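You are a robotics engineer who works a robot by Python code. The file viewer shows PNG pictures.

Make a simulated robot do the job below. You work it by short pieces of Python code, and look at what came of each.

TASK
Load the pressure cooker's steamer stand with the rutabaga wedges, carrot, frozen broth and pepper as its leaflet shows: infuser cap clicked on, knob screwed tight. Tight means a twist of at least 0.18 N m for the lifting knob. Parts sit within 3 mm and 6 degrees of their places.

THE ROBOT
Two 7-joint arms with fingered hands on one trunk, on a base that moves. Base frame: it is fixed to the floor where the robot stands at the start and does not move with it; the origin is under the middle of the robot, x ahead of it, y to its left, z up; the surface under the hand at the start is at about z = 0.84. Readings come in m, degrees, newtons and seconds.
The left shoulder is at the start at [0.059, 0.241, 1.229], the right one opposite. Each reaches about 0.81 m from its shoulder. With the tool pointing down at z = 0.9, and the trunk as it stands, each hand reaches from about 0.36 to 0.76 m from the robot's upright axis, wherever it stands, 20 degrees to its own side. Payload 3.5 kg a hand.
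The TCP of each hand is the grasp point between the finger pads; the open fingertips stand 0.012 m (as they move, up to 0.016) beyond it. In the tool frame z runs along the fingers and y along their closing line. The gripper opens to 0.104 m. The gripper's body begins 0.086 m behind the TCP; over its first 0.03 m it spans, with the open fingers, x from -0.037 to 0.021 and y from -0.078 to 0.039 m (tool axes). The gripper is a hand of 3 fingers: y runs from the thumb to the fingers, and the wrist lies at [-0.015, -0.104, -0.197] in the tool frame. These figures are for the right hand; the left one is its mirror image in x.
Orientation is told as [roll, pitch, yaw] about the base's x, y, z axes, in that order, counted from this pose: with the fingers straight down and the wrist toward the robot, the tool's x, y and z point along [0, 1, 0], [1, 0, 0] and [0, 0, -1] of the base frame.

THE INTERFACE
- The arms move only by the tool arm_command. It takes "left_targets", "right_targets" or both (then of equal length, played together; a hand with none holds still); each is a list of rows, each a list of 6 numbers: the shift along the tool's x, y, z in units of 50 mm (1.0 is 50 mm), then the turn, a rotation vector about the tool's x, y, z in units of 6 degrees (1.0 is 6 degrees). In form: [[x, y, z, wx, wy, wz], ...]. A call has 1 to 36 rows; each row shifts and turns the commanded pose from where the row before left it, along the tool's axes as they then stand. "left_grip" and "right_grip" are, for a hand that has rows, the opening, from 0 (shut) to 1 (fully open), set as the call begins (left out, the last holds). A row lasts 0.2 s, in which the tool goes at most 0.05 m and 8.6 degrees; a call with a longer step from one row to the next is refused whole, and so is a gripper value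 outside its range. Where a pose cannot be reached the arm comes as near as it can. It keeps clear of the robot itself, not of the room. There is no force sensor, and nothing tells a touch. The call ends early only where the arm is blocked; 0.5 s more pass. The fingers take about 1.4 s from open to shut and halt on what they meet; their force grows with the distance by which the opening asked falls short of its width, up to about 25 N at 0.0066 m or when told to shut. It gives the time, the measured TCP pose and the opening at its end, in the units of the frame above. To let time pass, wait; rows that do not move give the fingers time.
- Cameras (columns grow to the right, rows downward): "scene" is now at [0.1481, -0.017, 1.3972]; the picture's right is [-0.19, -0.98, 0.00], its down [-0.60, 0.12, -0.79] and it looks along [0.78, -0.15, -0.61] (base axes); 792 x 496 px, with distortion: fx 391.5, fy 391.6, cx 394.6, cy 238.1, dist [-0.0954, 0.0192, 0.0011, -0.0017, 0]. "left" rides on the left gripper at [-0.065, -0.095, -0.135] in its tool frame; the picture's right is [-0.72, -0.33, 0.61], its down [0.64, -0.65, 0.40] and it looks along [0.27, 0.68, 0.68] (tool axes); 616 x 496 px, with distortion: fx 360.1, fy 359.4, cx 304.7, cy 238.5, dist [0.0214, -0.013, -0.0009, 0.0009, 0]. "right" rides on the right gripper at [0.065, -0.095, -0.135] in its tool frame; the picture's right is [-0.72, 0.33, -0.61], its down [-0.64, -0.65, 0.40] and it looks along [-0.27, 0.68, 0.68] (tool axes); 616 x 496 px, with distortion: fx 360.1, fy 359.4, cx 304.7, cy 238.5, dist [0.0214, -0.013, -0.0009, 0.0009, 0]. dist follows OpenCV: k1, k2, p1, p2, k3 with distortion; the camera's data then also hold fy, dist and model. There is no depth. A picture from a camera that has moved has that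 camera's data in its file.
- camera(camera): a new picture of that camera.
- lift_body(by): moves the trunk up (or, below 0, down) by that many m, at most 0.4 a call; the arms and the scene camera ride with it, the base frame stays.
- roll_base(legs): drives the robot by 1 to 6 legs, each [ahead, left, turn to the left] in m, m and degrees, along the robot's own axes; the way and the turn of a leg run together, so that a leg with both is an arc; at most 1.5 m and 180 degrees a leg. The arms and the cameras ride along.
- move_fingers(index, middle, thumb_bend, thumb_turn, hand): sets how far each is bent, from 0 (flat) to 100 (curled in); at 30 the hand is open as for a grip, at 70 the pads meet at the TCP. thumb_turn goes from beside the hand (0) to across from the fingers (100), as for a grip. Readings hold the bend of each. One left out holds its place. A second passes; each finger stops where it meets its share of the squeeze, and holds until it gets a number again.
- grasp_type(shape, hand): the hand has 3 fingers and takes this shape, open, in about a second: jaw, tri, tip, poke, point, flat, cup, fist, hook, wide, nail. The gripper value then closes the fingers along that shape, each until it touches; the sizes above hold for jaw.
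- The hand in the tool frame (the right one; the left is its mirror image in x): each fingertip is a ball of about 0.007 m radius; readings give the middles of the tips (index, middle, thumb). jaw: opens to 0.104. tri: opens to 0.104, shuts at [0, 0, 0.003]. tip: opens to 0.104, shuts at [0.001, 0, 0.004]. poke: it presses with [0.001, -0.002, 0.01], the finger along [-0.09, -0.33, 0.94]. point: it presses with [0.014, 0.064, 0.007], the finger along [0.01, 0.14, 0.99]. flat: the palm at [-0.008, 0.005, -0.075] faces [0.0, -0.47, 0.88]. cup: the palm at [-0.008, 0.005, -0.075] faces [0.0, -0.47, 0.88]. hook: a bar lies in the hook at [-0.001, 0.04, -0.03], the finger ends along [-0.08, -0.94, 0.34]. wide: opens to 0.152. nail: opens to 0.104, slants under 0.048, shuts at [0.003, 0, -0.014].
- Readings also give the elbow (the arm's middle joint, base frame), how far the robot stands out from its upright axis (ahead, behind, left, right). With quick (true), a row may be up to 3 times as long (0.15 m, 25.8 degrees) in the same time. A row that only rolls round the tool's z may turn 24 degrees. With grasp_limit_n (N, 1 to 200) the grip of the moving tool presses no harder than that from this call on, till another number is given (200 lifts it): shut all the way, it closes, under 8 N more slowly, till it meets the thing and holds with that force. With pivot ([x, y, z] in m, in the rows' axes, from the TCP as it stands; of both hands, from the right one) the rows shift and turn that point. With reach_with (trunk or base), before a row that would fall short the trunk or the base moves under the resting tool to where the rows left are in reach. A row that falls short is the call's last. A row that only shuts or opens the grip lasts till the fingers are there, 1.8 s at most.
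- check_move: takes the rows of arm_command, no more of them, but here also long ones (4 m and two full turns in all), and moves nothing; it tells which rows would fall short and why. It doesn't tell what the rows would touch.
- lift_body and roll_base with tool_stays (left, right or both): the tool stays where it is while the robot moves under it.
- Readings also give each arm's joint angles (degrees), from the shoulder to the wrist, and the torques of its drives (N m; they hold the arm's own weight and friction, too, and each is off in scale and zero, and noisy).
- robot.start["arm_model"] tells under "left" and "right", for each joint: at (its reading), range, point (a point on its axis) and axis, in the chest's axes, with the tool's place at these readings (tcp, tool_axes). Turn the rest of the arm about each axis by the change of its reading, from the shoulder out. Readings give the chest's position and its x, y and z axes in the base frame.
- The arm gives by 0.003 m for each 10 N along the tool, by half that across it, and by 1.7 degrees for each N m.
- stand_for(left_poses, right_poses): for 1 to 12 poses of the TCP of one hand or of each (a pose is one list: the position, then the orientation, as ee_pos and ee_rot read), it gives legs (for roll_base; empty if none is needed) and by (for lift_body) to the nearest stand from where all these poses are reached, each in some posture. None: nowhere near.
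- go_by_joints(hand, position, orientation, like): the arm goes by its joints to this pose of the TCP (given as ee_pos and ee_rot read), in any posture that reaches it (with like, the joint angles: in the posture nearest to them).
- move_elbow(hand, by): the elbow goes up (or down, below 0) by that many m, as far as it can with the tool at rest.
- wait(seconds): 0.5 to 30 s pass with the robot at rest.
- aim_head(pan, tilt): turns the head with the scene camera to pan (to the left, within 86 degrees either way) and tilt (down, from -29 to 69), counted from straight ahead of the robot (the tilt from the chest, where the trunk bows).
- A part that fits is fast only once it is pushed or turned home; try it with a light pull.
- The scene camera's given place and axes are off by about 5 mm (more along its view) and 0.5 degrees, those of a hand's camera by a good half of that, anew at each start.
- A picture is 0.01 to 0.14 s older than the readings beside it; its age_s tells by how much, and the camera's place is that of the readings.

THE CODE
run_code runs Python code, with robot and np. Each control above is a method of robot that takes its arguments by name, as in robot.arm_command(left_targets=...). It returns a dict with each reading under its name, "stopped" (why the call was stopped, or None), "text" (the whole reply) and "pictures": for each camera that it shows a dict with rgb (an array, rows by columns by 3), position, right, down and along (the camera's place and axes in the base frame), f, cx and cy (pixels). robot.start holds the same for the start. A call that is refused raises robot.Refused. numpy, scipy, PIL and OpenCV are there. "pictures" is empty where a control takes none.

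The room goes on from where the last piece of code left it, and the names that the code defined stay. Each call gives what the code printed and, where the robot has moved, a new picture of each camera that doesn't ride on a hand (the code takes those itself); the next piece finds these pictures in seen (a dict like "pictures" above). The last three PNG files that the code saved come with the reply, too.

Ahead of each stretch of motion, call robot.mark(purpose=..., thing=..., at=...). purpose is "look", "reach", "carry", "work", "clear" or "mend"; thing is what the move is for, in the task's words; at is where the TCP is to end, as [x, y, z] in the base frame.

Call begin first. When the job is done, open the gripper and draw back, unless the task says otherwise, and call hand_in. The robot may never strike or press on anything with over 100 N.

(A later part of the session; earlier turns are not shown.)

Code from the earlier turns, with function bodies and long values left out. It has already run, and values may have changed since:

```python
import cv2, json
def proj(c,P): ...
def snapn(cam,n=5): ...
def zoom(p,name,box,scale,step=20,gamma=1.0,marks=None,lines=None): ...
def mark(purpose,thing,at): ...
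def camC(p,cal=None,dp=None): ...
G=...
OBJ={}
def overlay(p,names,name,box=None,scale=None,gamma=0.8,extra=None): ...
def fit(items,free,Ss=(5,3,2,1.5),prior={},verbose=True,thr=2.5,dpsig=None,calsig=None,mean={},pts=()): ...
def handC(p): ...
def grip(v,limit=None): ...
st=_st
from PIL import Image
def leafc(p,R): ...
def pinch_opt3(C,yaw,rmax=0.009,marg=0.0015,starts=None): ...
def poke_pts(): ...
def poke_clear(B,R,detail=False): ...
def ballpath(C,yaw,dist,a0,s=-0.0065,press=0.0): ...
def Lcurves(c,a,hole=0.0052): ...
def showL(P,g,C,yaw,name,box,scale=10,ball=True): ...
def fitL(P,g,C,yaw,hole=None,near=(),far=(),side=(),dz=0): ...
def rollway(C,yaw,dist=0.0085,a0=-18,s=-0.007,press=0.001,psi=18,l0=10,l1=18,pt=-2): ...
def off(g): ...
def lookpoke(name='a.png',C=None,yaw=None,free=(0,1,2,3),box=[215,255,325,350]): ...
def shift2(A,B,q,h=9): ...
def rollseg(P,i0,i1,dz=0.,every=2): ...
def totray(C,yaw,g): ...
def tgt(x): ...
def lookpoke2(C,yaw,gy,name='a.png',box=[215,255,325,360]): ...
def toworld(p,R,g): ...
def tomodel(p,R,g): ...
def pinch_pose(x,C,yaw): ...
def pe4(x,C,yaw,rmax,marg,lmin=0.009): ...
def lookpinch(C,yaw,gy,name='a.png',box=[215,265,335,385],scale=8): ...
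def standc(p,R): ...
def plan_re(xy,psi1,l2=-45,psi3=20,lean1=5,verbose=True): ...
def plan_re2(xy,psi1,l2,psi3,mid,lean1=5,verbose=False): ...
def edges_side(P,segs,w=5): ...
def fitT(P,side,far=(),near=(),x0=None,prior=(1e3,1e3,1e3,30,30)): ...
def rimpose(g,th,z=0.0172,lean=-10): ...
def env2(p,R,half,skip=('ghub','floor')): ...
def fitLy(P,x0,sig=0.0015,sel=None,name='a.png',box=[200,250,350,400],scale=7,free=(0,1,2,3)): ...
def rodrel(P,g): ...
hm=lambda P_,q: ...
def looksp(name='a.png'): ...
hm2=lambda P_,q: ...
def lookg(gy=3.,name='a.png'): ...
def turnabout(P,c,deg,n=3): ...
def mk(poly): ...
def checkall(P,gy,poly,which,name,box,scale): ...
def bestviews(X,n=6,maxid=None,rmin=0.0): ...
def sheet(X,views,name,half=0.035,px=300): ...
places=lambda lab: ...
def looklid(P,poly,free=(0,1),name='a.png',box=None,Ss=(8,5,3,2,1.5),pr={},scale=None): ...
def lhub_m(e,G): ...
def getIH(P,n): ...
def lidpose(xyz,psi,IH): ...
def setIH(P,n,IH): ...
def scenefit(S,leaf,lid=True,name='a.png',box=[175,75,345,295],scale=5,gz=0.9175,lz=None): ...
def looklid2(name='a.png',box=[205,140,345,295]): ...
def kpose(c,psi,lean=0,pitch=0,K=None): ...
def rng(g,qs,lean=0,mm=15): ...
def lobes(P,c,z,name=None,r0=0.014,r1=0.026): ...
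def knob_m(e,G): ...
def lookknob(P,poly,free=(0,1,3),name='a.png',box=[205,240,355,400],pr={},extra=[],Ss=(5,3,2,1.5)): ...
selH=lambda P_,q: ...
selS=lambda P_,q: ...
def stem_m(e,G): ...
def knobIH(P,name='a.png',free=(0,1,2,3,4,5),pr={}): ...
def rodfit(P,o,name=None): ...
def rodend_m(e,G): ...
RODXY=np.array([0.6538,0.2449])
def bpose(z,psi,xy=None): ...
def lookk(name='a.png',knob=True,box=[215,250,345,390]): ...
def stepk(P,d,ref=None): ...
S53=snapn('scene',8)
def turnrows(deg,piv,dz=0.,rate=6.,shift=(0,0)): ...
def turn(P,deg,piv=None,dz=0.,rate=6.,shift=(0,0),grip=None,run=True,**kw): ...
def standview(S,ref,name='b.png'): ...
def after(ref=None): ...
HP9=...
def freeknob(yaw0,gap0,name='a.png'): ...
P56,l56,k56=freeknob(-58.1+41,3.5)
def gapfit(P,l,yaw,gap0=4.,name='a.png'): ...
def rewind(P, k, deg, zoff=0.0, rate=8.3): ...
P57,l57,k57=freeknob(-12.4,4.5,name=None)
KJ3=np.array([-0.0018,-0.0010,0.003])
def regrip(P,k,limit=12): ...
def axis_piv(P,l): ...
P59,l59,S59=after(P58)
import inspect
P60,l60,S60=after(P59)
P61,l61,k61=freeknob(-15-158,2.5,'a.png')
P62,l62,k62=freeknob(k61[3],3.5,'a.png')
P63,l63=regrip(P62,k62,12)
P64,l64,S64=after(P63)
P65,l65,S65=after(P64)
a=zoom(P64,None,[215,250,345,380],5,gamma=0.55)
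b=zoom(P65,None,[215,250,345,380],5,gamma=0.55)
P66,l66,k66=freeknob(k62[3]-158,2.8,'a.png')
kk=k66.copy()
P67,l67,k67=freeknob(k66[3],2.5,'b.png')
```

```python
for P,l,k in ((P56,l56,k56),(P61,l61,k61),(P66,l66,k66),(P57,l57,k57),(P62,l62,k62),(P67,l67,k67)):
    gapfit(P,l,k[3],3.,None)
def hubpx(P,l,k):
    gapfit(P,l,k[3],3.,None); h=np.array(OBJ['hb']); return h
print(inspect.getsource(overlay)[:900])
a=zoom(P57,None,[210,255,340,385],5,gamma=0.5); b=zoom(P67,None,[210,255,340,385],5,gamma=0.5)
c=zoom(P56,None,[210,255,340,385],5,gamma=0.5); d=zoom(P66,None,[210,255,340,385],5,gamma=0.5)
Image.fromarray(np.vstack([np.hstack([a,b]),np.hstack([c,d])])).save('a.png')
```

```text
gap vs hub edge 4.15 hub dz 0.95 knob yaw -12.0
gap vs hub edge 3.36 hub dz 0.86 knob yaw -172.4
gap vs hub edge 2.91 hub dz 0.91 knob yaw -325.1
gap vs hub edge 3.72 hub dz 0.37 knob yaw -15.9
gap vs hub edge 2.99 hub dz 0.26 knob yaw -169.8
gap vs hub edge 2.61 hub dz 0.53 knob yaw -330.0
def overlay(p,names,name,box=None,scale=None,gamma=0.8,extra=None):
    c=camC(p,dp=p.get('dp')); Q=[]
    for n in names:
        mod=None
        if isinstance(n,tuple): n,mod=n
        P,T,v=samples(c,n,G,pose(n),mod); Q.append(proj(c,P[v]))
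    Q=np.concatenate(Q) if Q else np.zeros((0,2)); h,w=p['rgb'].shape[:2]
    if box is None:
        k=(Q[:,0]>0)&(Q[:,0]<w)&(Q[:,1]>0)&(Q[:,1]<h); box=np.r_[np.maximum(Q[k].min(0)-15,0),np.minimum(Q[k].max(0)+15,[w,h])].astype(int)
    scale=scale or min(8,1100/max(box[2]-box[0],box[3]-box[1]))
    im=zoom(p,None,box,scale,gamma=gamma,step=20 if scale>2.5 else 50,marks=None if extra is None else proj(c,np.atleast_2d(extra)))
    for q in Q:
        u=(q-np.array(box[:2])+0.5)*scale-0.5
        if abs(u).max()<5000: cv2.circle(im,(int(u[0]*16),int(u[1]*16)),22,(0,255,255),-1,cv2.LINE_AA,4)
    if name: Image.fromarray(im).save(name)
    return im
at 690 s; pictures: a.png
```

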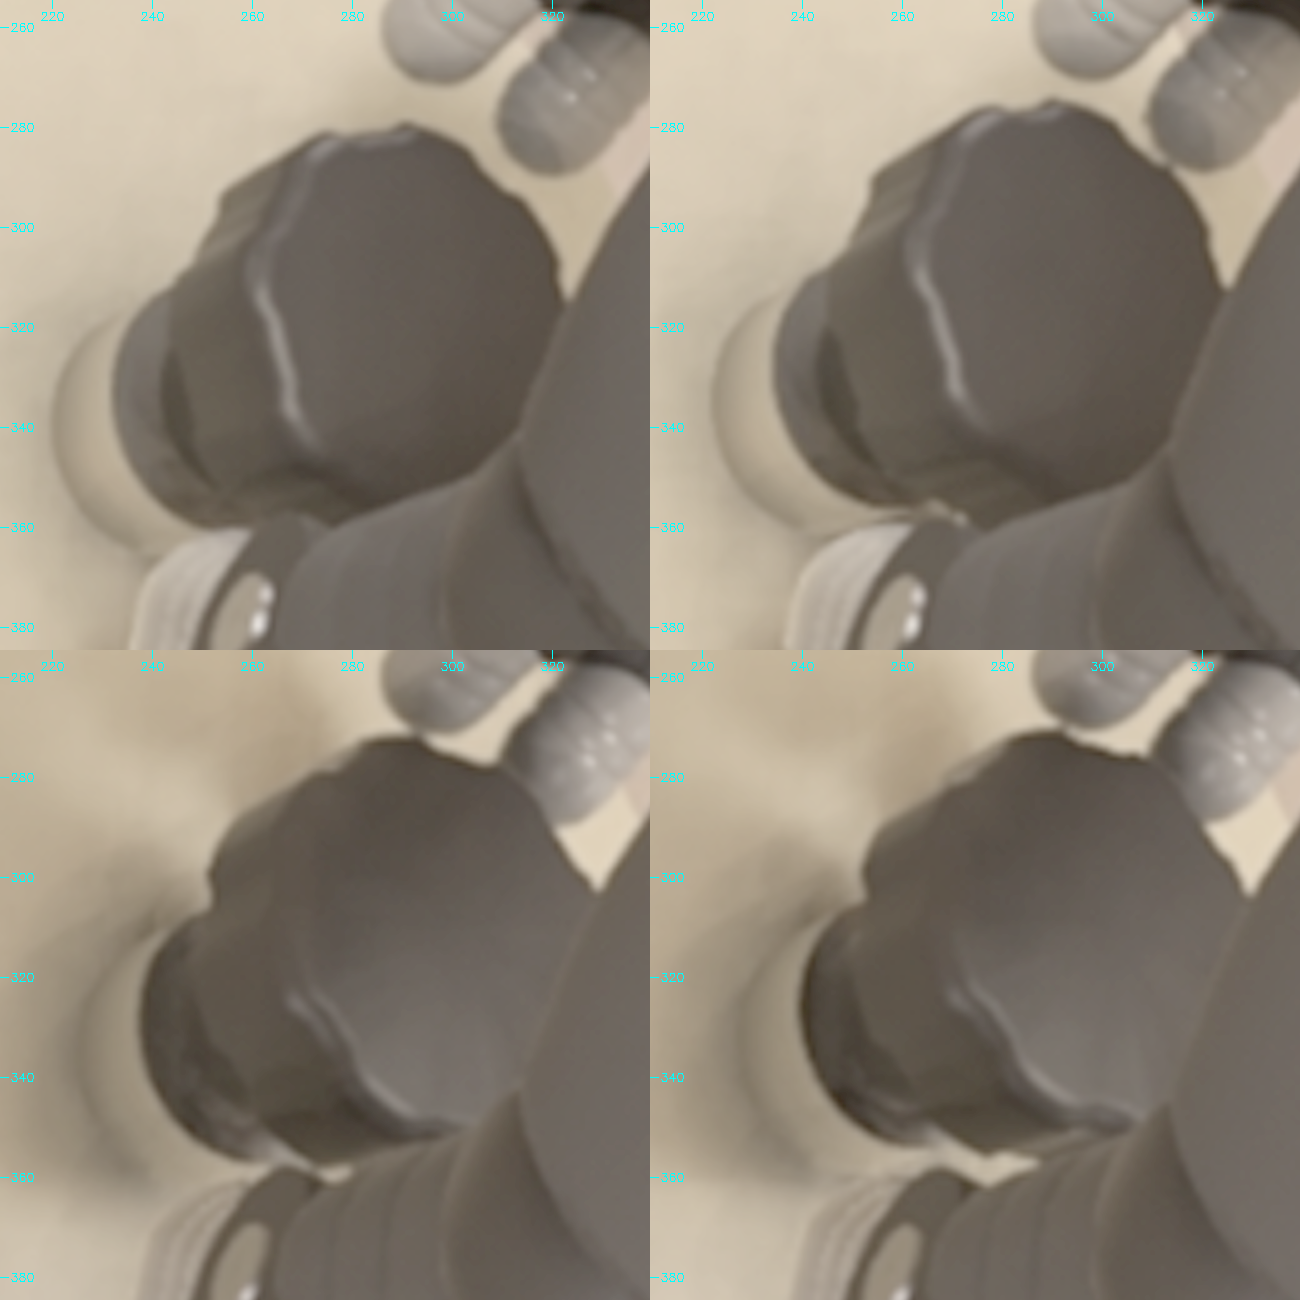

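```python
def two(Pa,Pb,name='a.png'):
    a=zoom(Pa,None,[215,250,345,380],5,gamma=0.55); b=zoom(Pb,None,[215,250,345,380],5,gamma=0.55); Image.fromarray(np.hstack([a,b])).save(name)
def inhand(P,l,yaw,gap):
    OBJ['kn']=[l[0]-0.0002,l[1],l[2]+G['lh_h']+gap*1e-3,yaw,0.,0.]
    sel=lambda P_,q:mk(HP9)(P_,q)&~((q[:,0]<264)&(q[:,1]>303))&(q[:,1]<306)
    fit([(P,'kn',knob_m,sel)],[('kn',i) for i in(0,1,2,3)],Ss=(4,3,2,1.5),prior={('kn',0):0.0005,('kn',1):0.0005,('kn',2):0.001,('kn',3):10},verbose=False); o=np.array(OBJ['kn'])
    p,R=handC(P); psi=np.degrees(np.arctan2(R[1,1],R[0,1])); print('psi %.1f knob yaw %.1f in hand %.1f'%(psi,o[3],o[3]-psi)); return o[3]
def part(P,deg,yaw,gap,shift=(0,0),rate=6,**kw):
    turn(P,deg,piv=np.r_[KJ3[:2],0.028],dz=deg/360*0.00125,rate=rate,shift=shift,**kw)
    Pn,l=lookk(knob=False); S=snapn('scene',8); standview(S,S53); two(P,Pn); y=inhand(Pn,l,yaw+deg,gap)
    print('axis in tool',(axis_piv(Pn,l)*1000).round(1),'tips',st['right_fingertips']); return Pn,l,S,y
mark('work','knob',[0.654,0.245,1.026])
P68,l68=regrip(P67,k67,12); y68=inhand(P68,l68,k67[3],2.6); print(axis_piv(P68,l68)*1000)
P69,l69,S69,y69=part(P68,-90,y68,2.4,shift=(-0.0008,0.0005))
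```

```text
gap 0.0342 [[0.0056, 0.024, 0.0043], [-0.0119, 0.0243, 0.0037], [0.0002, -0.0255, 0.0024]]
ld0=656.44(0.14) ld1=246.05(0.20) ld2=978.68(0.54) ld4=0.14(0.25) ld5=0.19(0.29)
  n,med 307:ld:31:0.09
psi 100.1 knob bottom (by hand) minus hub top [0.6 0.6 3.6]
psi 100.1 knob yaw -325.7 in hand -425.8
[-0.7006 -1.3217 27.9957]
sim q [  91.   38. -116.   83.   49.  -58.   91.] err 0.0000 margin 24 min|j6| 24 clear (np.float64(0.041), np.float64(0.19)) | every row is in reach
stopped None gap 0.0319 q [91.0, 39.2, -114.8, 84.7, 48.4, -58.8, 91.0] tau [11.21, -0.92, 4.84, 0.32, -0.09, 0.27, 0.11]
ld0=654.94(0.16) ld1=245.00(0.12) ld2=978.37(0.28) ld4=0.17(0.24) ld5=-0.25(0.23)
  n,med 308:ld:34:0.09
psi 9.9 knob bottom (by hand) minus hub top [0.7 0.1 3.9]
psi 9.9 knob yaw -417.1 in hand -427.0
axis in tool [-1.6 -1.8 28. ] tips [[0.0073, 0.0233, 0.0035], [-0.0114, 0.0231, 0.0034], [0.0, -0.0252, 0.0023]]
at 695 s; pictures: scene, b.png, a.png
```

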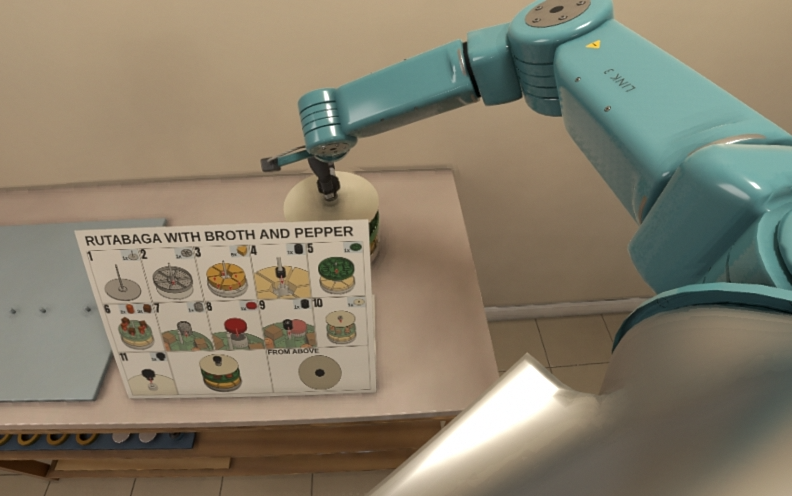

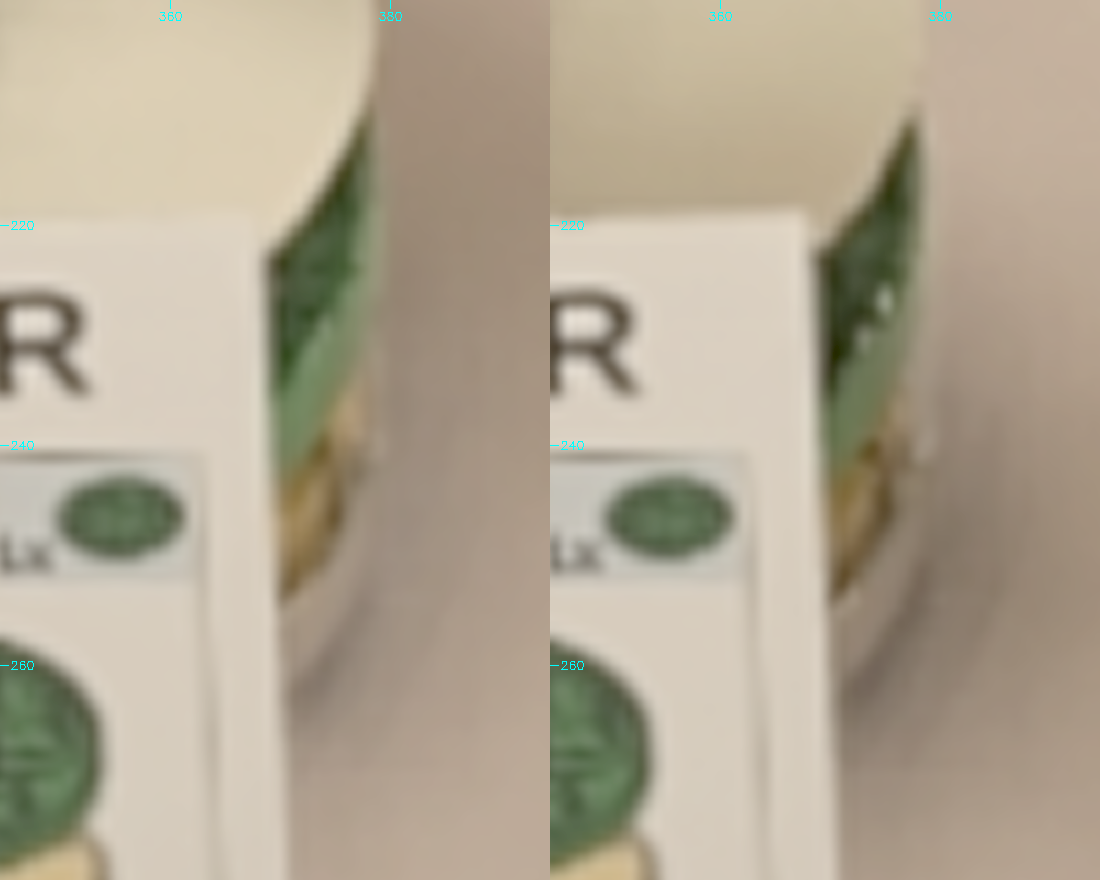

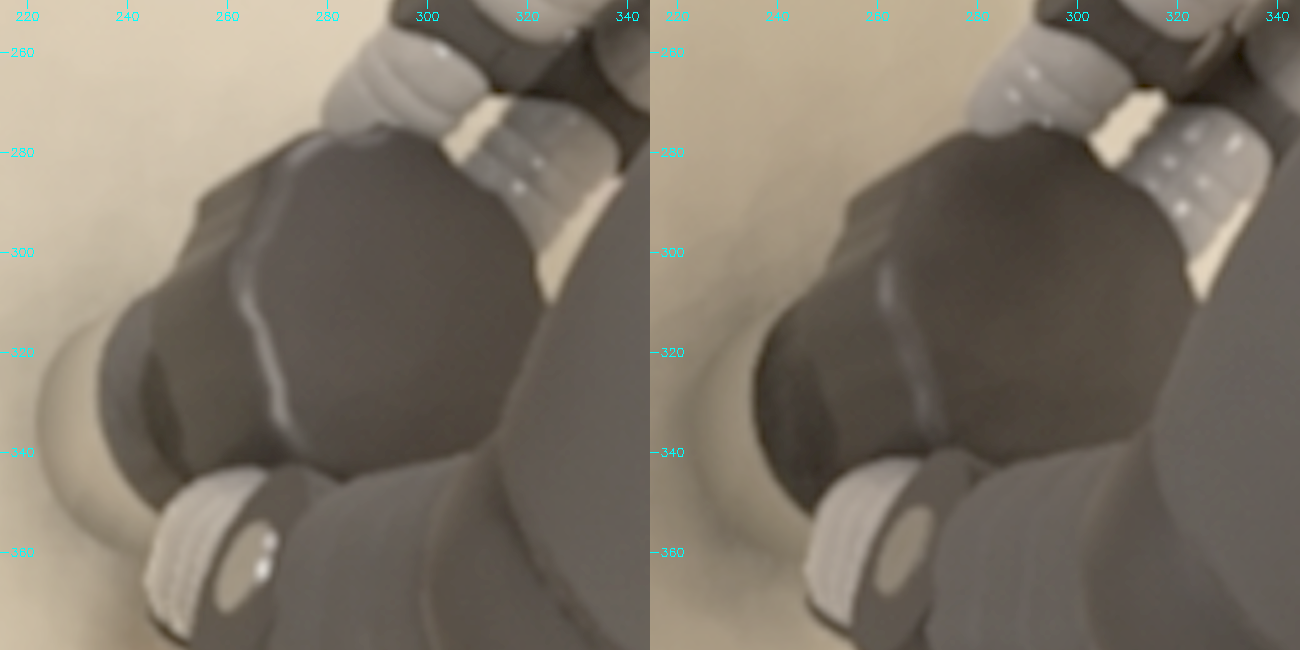

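```python
P70,l70,S70,y70=part(P69,-68,y69,2.2,shift=(-0.0008,0.0003))
```

```text
sim q [  83.   13. -106.   41.   66.  -94.  125.] err 0.0000 margin 21 min|j6| 58 clear (np.float64(0.048), np.float64(0.186)) | every row is in reach
stopped None gap 0.0314 q [82.5, 12.6, -103.5, 40.2, 64.1, -94.4, 124.0] tau [12.99, -0.9, 2.96, 0.07, 0.13, -0.53, -0.01]
ld0=651.28(0.16) ld1=245.06(0.12) ld2=978.20(0.27) ld4=-0.19(0.26) ld5=-0.33(0.22)
  n,med 310:ld:33:0.10
psi -58.2 knob bottom (by hand) minus hub top [-0.2 -0.5  3.8]
psi -58.2 knob yaw -485.3 in hand -427.1
axis in tool [-1.4 -1.3 28. ] tips [[0.0073, 0.0233, 0.0035], [-0.0114, 0.0231, 0.0034], [0.0015, -0.0251, 0.0026]]
at 698 s; pictures: scene, b.png, a.png
```

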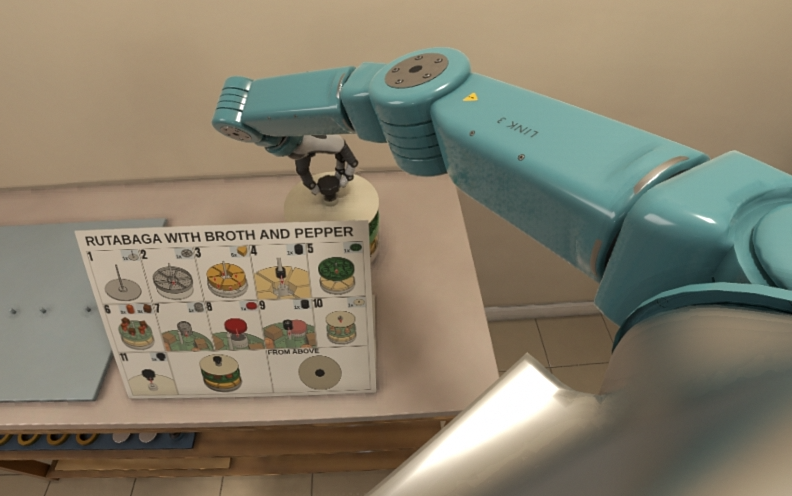

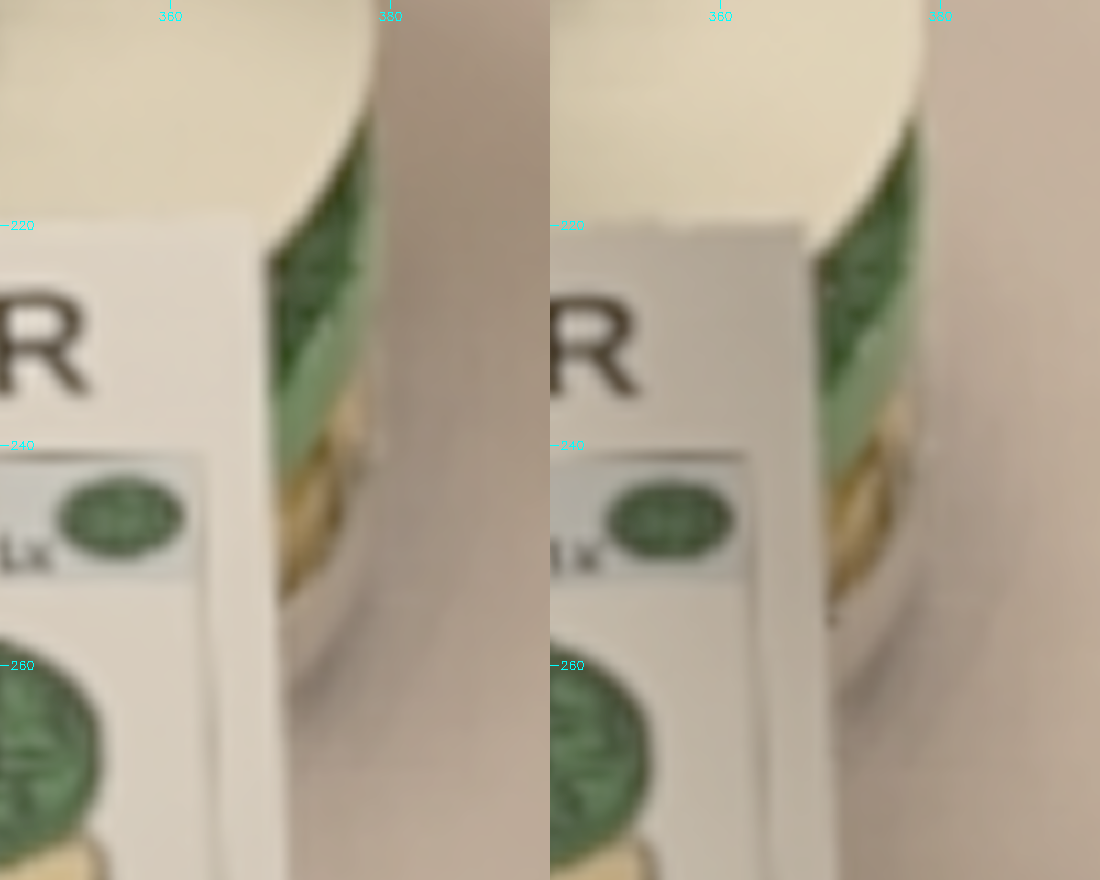

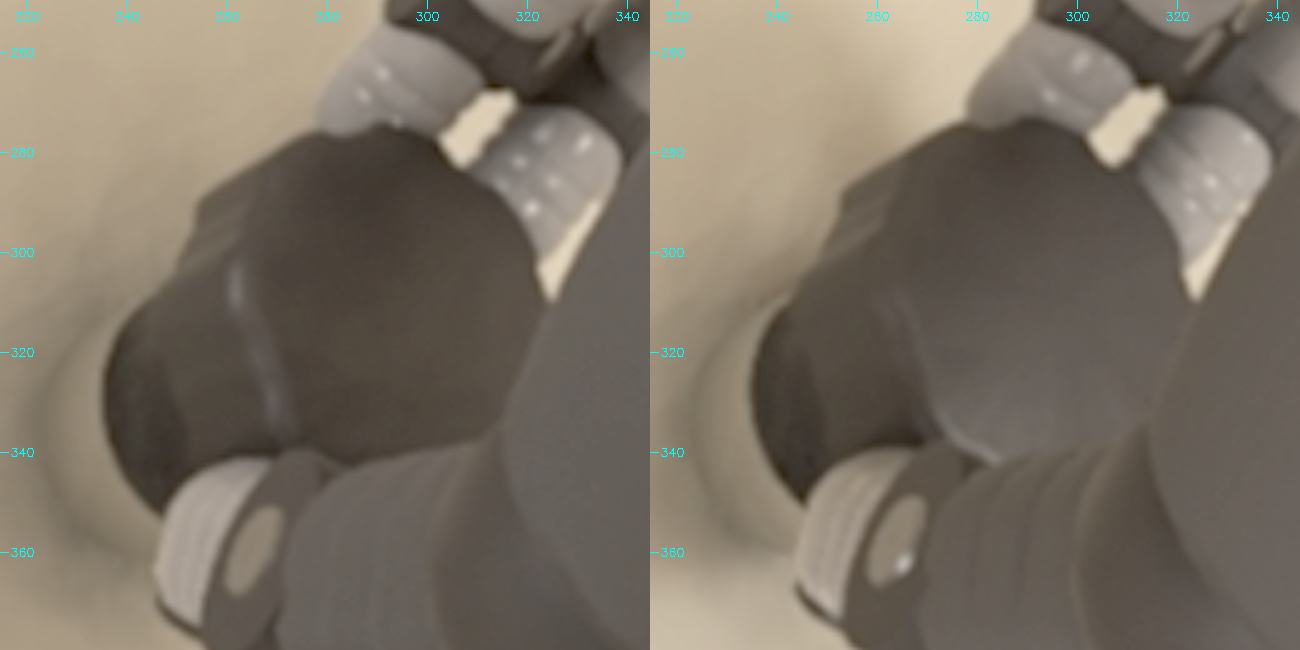

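```python
def back(yaw,gap):
    mark('reach','knob',[0.654,0.247,1.026])
    grip(0.52)
    P,l,k=freeknob(yaw,gap+1,'a.png'); gapfit(P,l,k[3],gap,None)
    kk=k.copy(); kk[:2]+=[0.0010,-0.0008]
    rewind(P,kk,100-np.degrees(np.arctan2(*handC(P)[1][[1,0],1])),zoff=-0.0015,rate=7.6)
    P2,l2,k2=freeknob(k[3],gap+0.5,'b.png'); gapfit(P2,l2,k2[3],gap,None)
    return (P,l,k),(P2,l2,k2)
(P71,l71,k71),(P72,l72,k72)=back(y70,2.2)
```

```text
gap 0.0538 bend [49.0, 49.0, 49.0, 100.0] tips [[0.0064, 0.0336, 0.0038], [-0.011, 0.0337, 0.0038], [-0.0006, -0.0346, 0.0038]]
kn0=652.16(0.14) kn1=245.47(0.20) kn2=1000.28(0.29) kn3=-485.25(1.36)
  n,med 312:kn:16:0.51
psi -58.2 knob yaw -485.3 gap mm 3.21 xy [0.1 0.1] head centre in tool [-0.6  0.2  3.7]
gap vs hub edge 2.28 hub dz 1.00 knob yaw -484.8
sim q [ 79.  40. -93.  50. 127. -56. -72.] err 0.0000 margin 20 min|j6| 24 clear (np.float64(0.039), np.float64(0.196)) | every row is in reach
stopped None gap 0.0542 q [77.8, 39.2, -91.1, 48.5, 125.6, -56.6, -72.4] tau [12.04, 1.08, 3.95, -0.08, 0.41, 0.04, 0.08]
kn0=655.82(0.17) kn1=245.75(0.20) kn2=999.52(0.30) kn3=-486.65(1.39)
  n,med 313:kn:12:0.39
psi 100.4 knob yaw -486.7 gap mm 2.82 xy [-0.  -0.1] head centre in tool [-0.5 -0.8  0.9]
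gap vs hub edge 2.31 hub dz 0.44 knob yaw -488.7
at 704 s; pictures: scene, a.png, b.png
```

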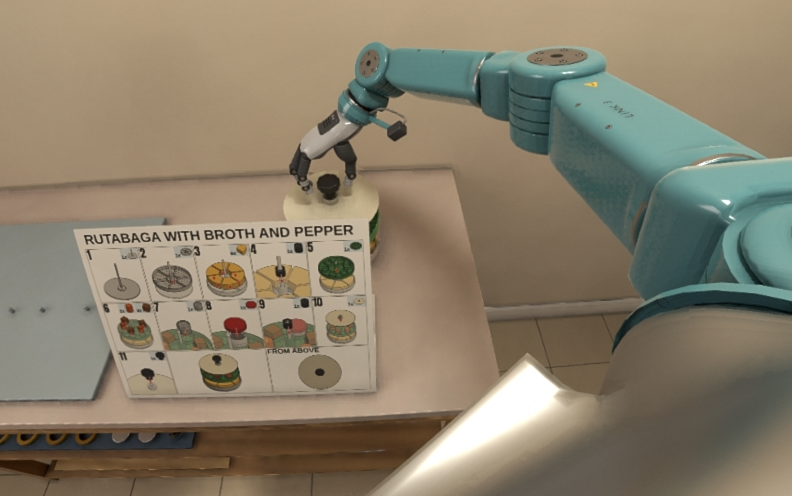

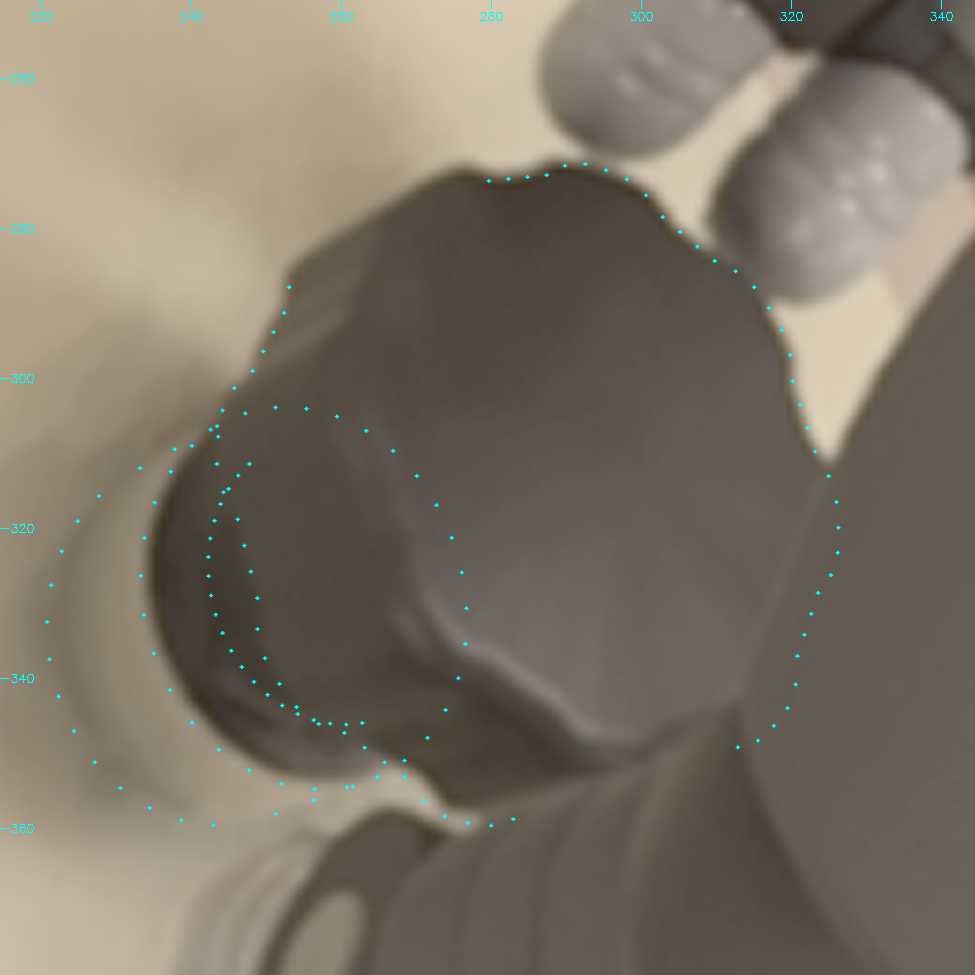

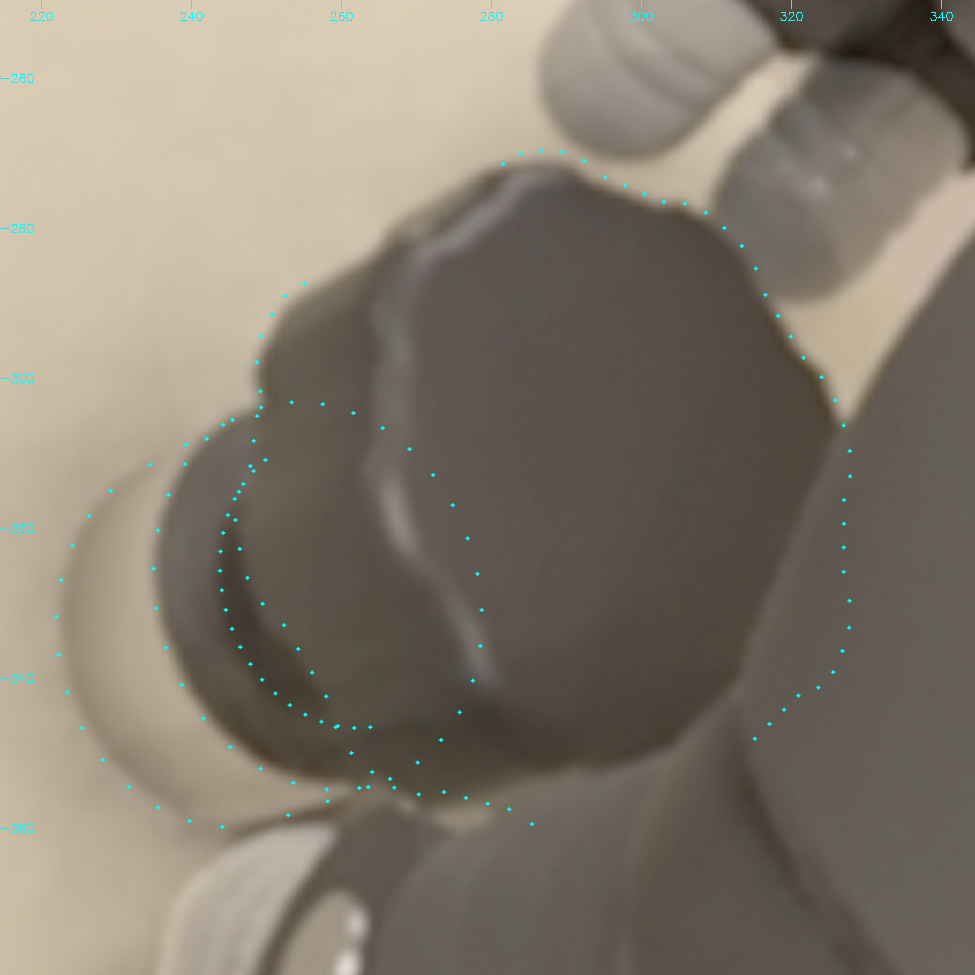

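```python
mark('work','knob',[0.654,0.245,1.026])
P73,l73=regrip(P72,k72,12); y73=inhand(P73,l73,k72[3],2.1); print(axis_piv(P73,l73)*1000)
P74,l74,S74,y74=part(P73,-102,y73,1.8,shift=(-0.0009,0.0005))
```

```text
gap 0.034 [[0.0059, 0.0233, 0.0044], [-0.0112, 0.0231, 0.0033], [0.0002, -0.0265, 0.003]]
ld0=656.30(0.23) ld1=245.02(0.33) ld2=981.79(0.88) ld4=0.26(0.33) ld5=0.33(0.35)
  n,med 314:ld:27:0.27
psi 100.2 knob bottom (by hand) minus hub top [-0.3  3.6 -0.2]
psi 100.2 knob yaw -489.4 in hand -589.6
[-1.0626 -4.437  27.9336]
sim q [  91.   35. -114.   81.   51.  -67.  100.] err 0.0000 margin 25 min|j6| 24 clear (np.float64(0.039), np.float64(0.191)) | every row is in reach
stopped None gap 0.0312 q [88.6, 35.7, -111.5, 81.3, 48.9, -67.9, 99.0] tau [11.78, 0.03, 4.66, -0.25, -0.14, -0.2, 0.04]
ld0=652.35(0.19) ld1=244.63(0.11) ld2=977.46(0.31) ld4=-0.03(0.26) ld5=-0.33(0.21)
  n,med 315:ld:33:0.16
psi -1.7 knob bottom (by hand) minus hub top [1.  0.6 3.5]
psi -1.7 knob yaw -591.2 in hand -589.4
axis in tool [-2.2 -2.1 28. ] tips [[0.0059, 0.0233, 0.0044], [-0.0112, 0.0231, 0.0033], [0.0009, -0.0262, 0.0022]]
at 710 s; pictures: scene, b.png, a.png
```

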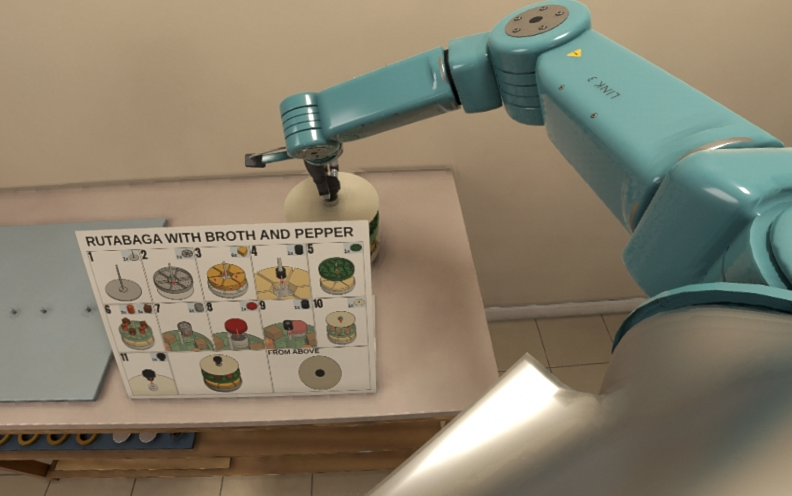

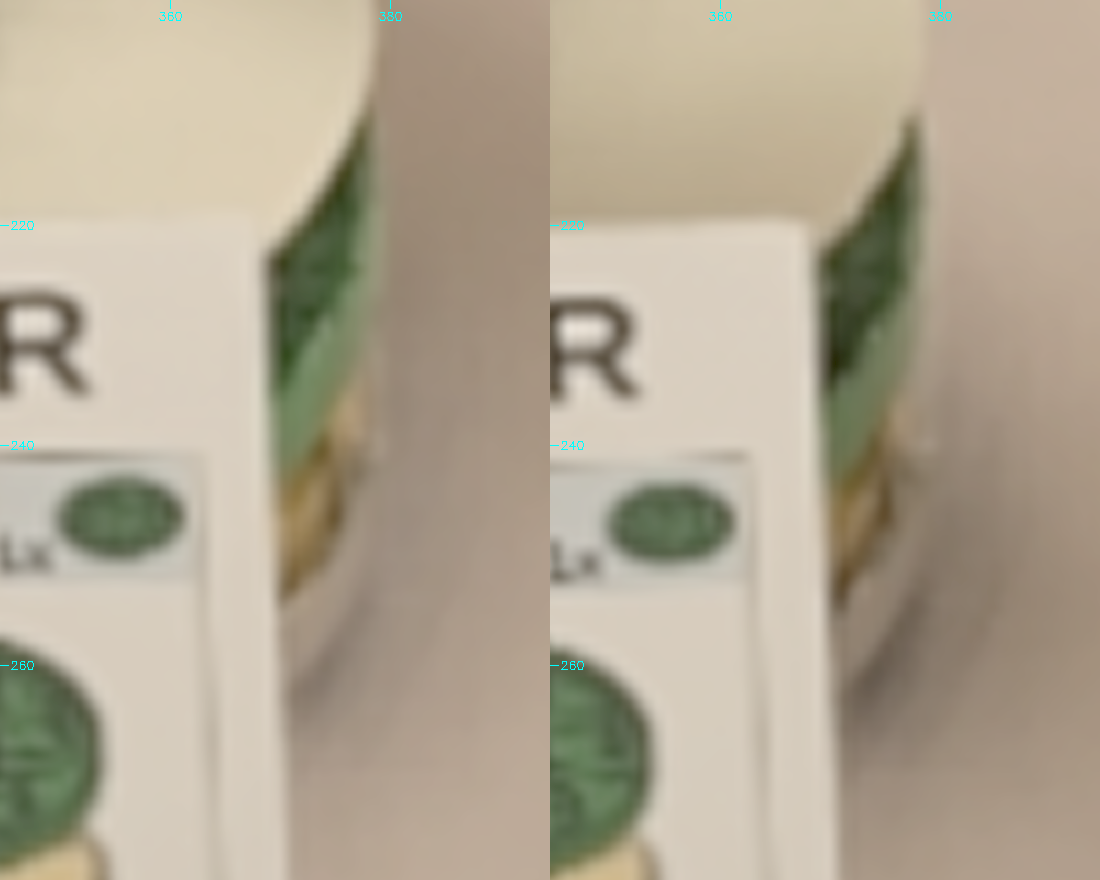

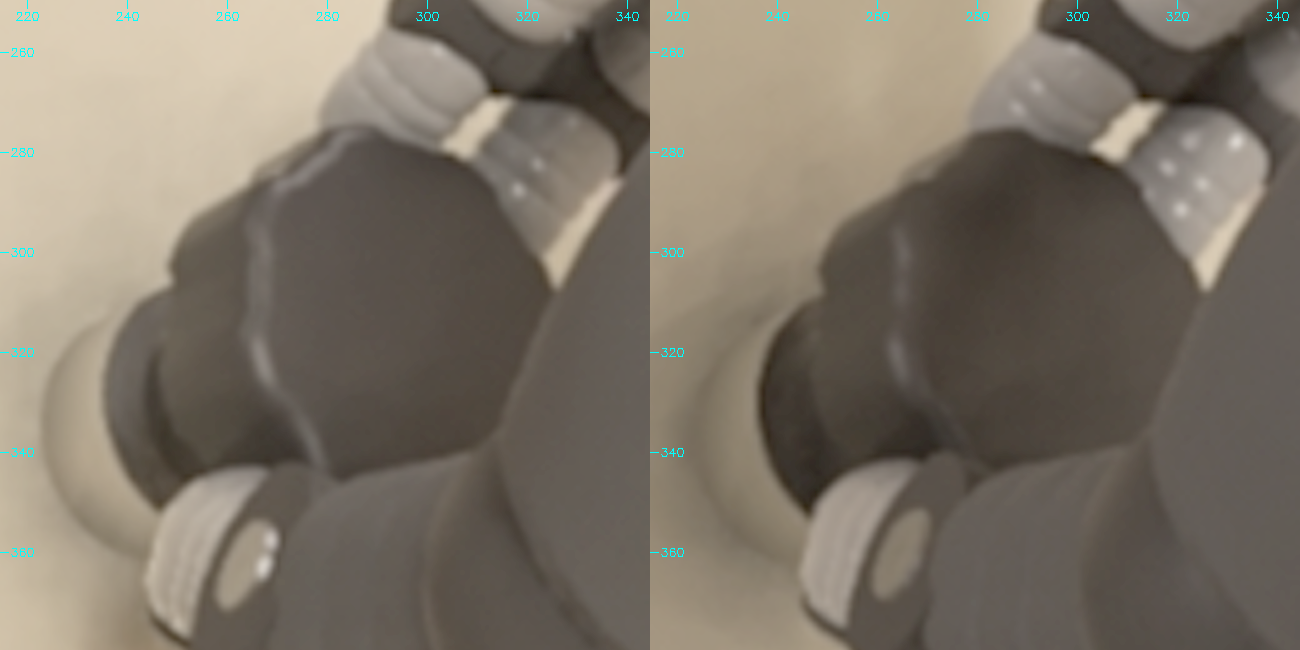

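```python
def slivers(Ss,name='b.png',sc=9,box=(355,200,390,268)):
    out=[]
    for S in Ss:
        c=camC(S); q=proj(c,np.array([[RODXY[0],RODXY[1]-0.085,0.90]]))[0]
        if not out: q0=q
        d=q-q0; M=np.float32([[1,0,-d[0]],[0,1,-d[1]]]); im=cv2.warpAffine(S['rgb'],M,(792,496),flags=cv2.INTER_CUBIC)
        out.append(zoom(im,None,box,sc,gamma=0.7))
    Image.fromarray(np.hstack(out)).save(name)
slivers([S59,S64,S69,S74])
```

```text
at 710 s; pictures: b.png
```

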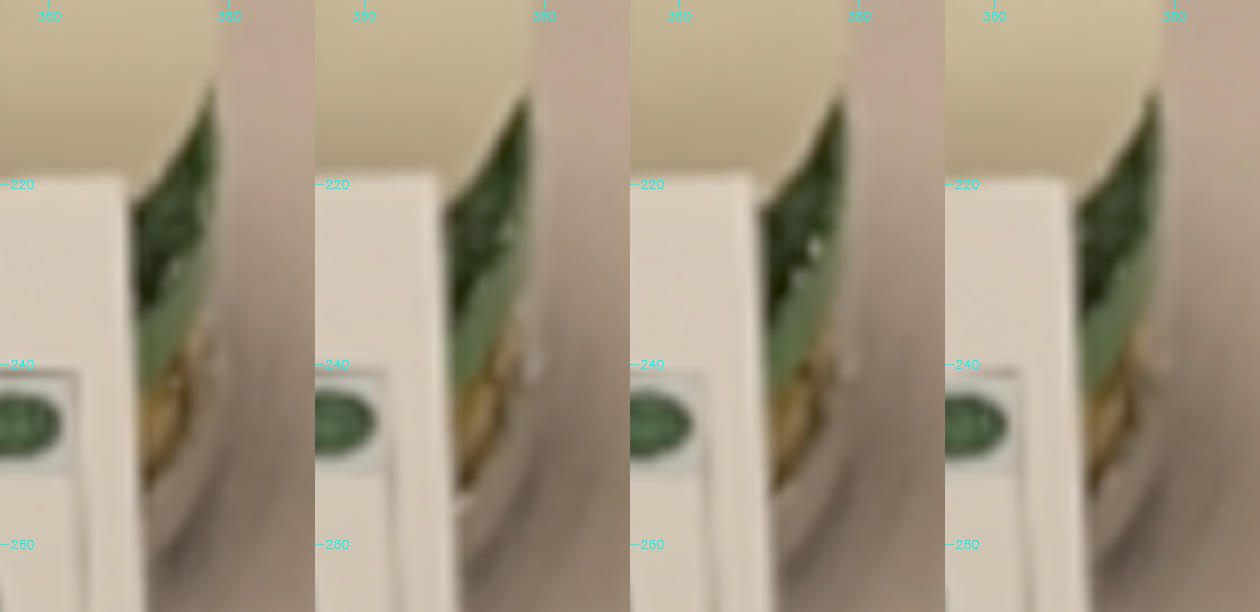

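```python
P75,l75,S75,y75=part(P74,-56,y74,1.6,shift=(-0.0005,0.0003))
slivers([S60,S65,S70,S75])
```

```text
sim q [  82.   13. -104.   41.   64.  -94.  124.] err 0.0000 margin 20 min|j6| 67 clear (np.float64(0.054), np.float64(0.187)) | every row is in reach
stopped None gap 0.0314 q [82.9, 12.3, -104.7, 39.6, 64.9, -94.1, 123.4] tau [13.85, -0.93, 3.12, -0.19, -0.09, -0.73, 0.01]
ld0=651.87(0.16) ld1=245.47(0.12) ld2=978.36(0.28) ld4=-0.21(0.26) ld5=-0.33(0.22)
  n,med 317:ld:32:0.13
psi -57.7 knob bottom (by hand) minus hub top [ 1.1 -0.4  3.4]
psi -57.7 knob yaw -647.5 in hand -589.8
axis in tool [-2.5 -2.  28. ] tips [[0.0059, 0.0233, 0.0044], [-0.0112, 0.0231, 0.0033], [0.0009, -0.0262, 0.0022]]
at 712 s; pictures: scene, a.png, b.png
```

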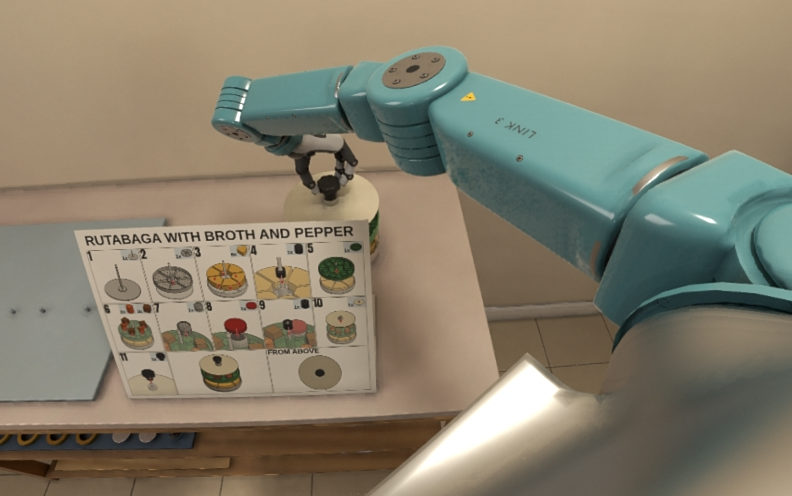

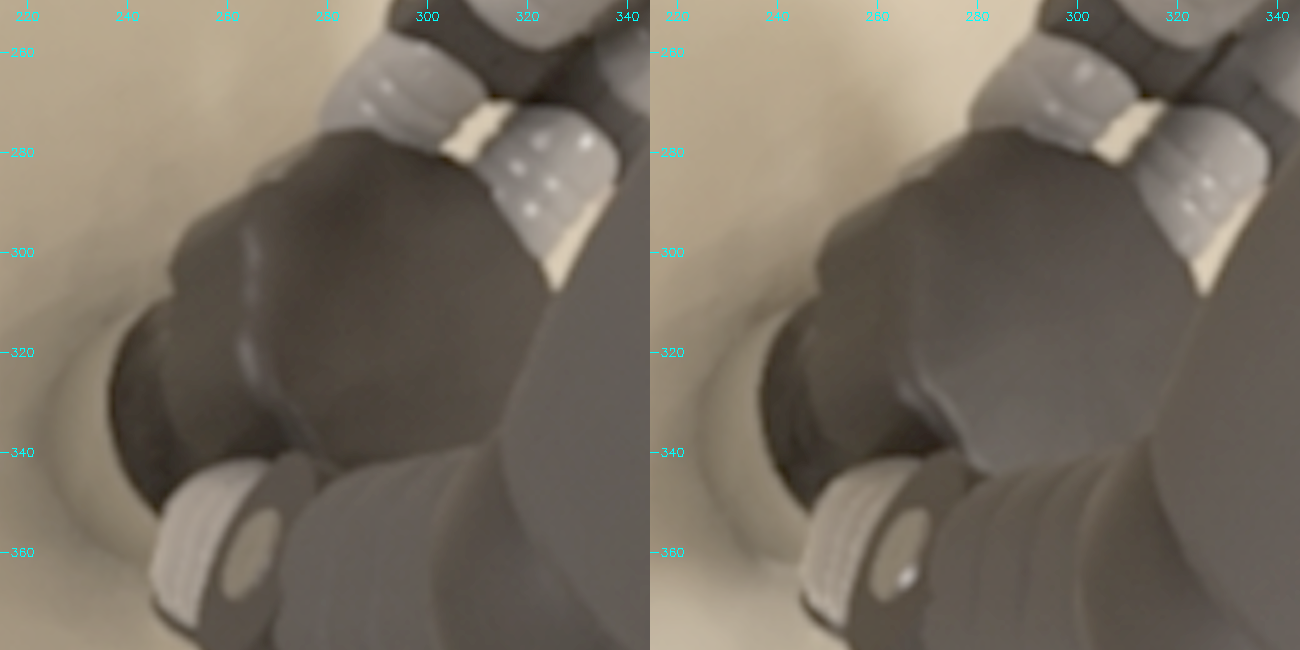

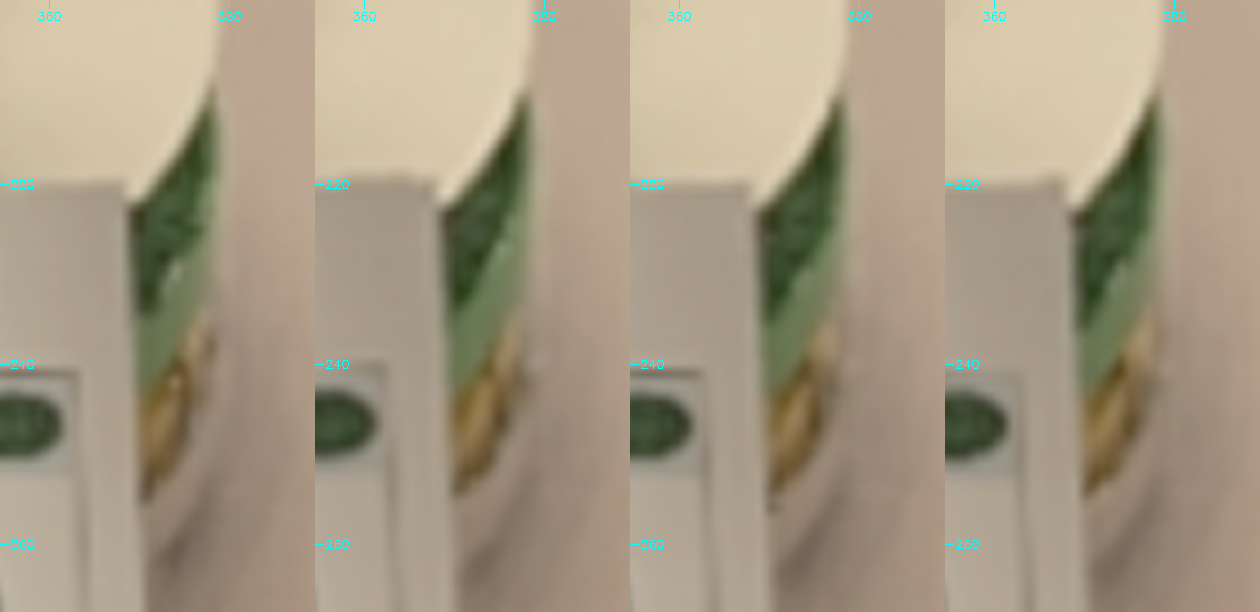

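```python
(P76,l76,k76),(P77,l77,k77)=back(y75,1.6)
```

```text
gap 0.0537 bend [49.0, 49.0, 49.0, 100.0] tips [[0.0058, 0.0338, 0.0038], [-0.0114, 0.0343, 0.0051], [-0.0001, -0.0354, 0.0034]]
kn0=653.16(0.12) kn1=245.25(0.20) kn2=999.35(0.27) kn3=-641.04(1.08)
  n,med 319:kn:20:0.29
psi -57.5 knob yaw -641.0 gap mm 2.83 xy [0.2 0. ] head centre in tool [-1.7 -0.3  4.6]
gap vs hub edge 1.69 hub dz 1.06 knob yaw -640.9
sim q [ 79.  40. -94.  50. 128. -55. -72.] err 0.0000 margin 20 min|j6| 23 clear (np.float64(0.038), np.float64(0.195)) | every row is in reach
stopped None gap 0.0538 q [77.8, 39.4, -91.4, 48.9, 125.8, -55.9, -71.5] tau [12.43, 0.96, 3.74, -0.06, 0.36, 0.05, 0.1]
kn0=655.23(0.13) kn1=244.92(0.19) kn2=999.03(0.29) kn3=-641.98(1.34)
  n,med 320:kn:15:0.44
psi 99.3 knob yaw -642.0 gap mm 2.39 xy [ 0. -0.] head centre in tool [-1.1 -0.7  2.6]
gap vs hub edge 1.63 hub dz 0.67 knob yaw -643.1
at 719 s; pictures: scene, a.png, b.png
```

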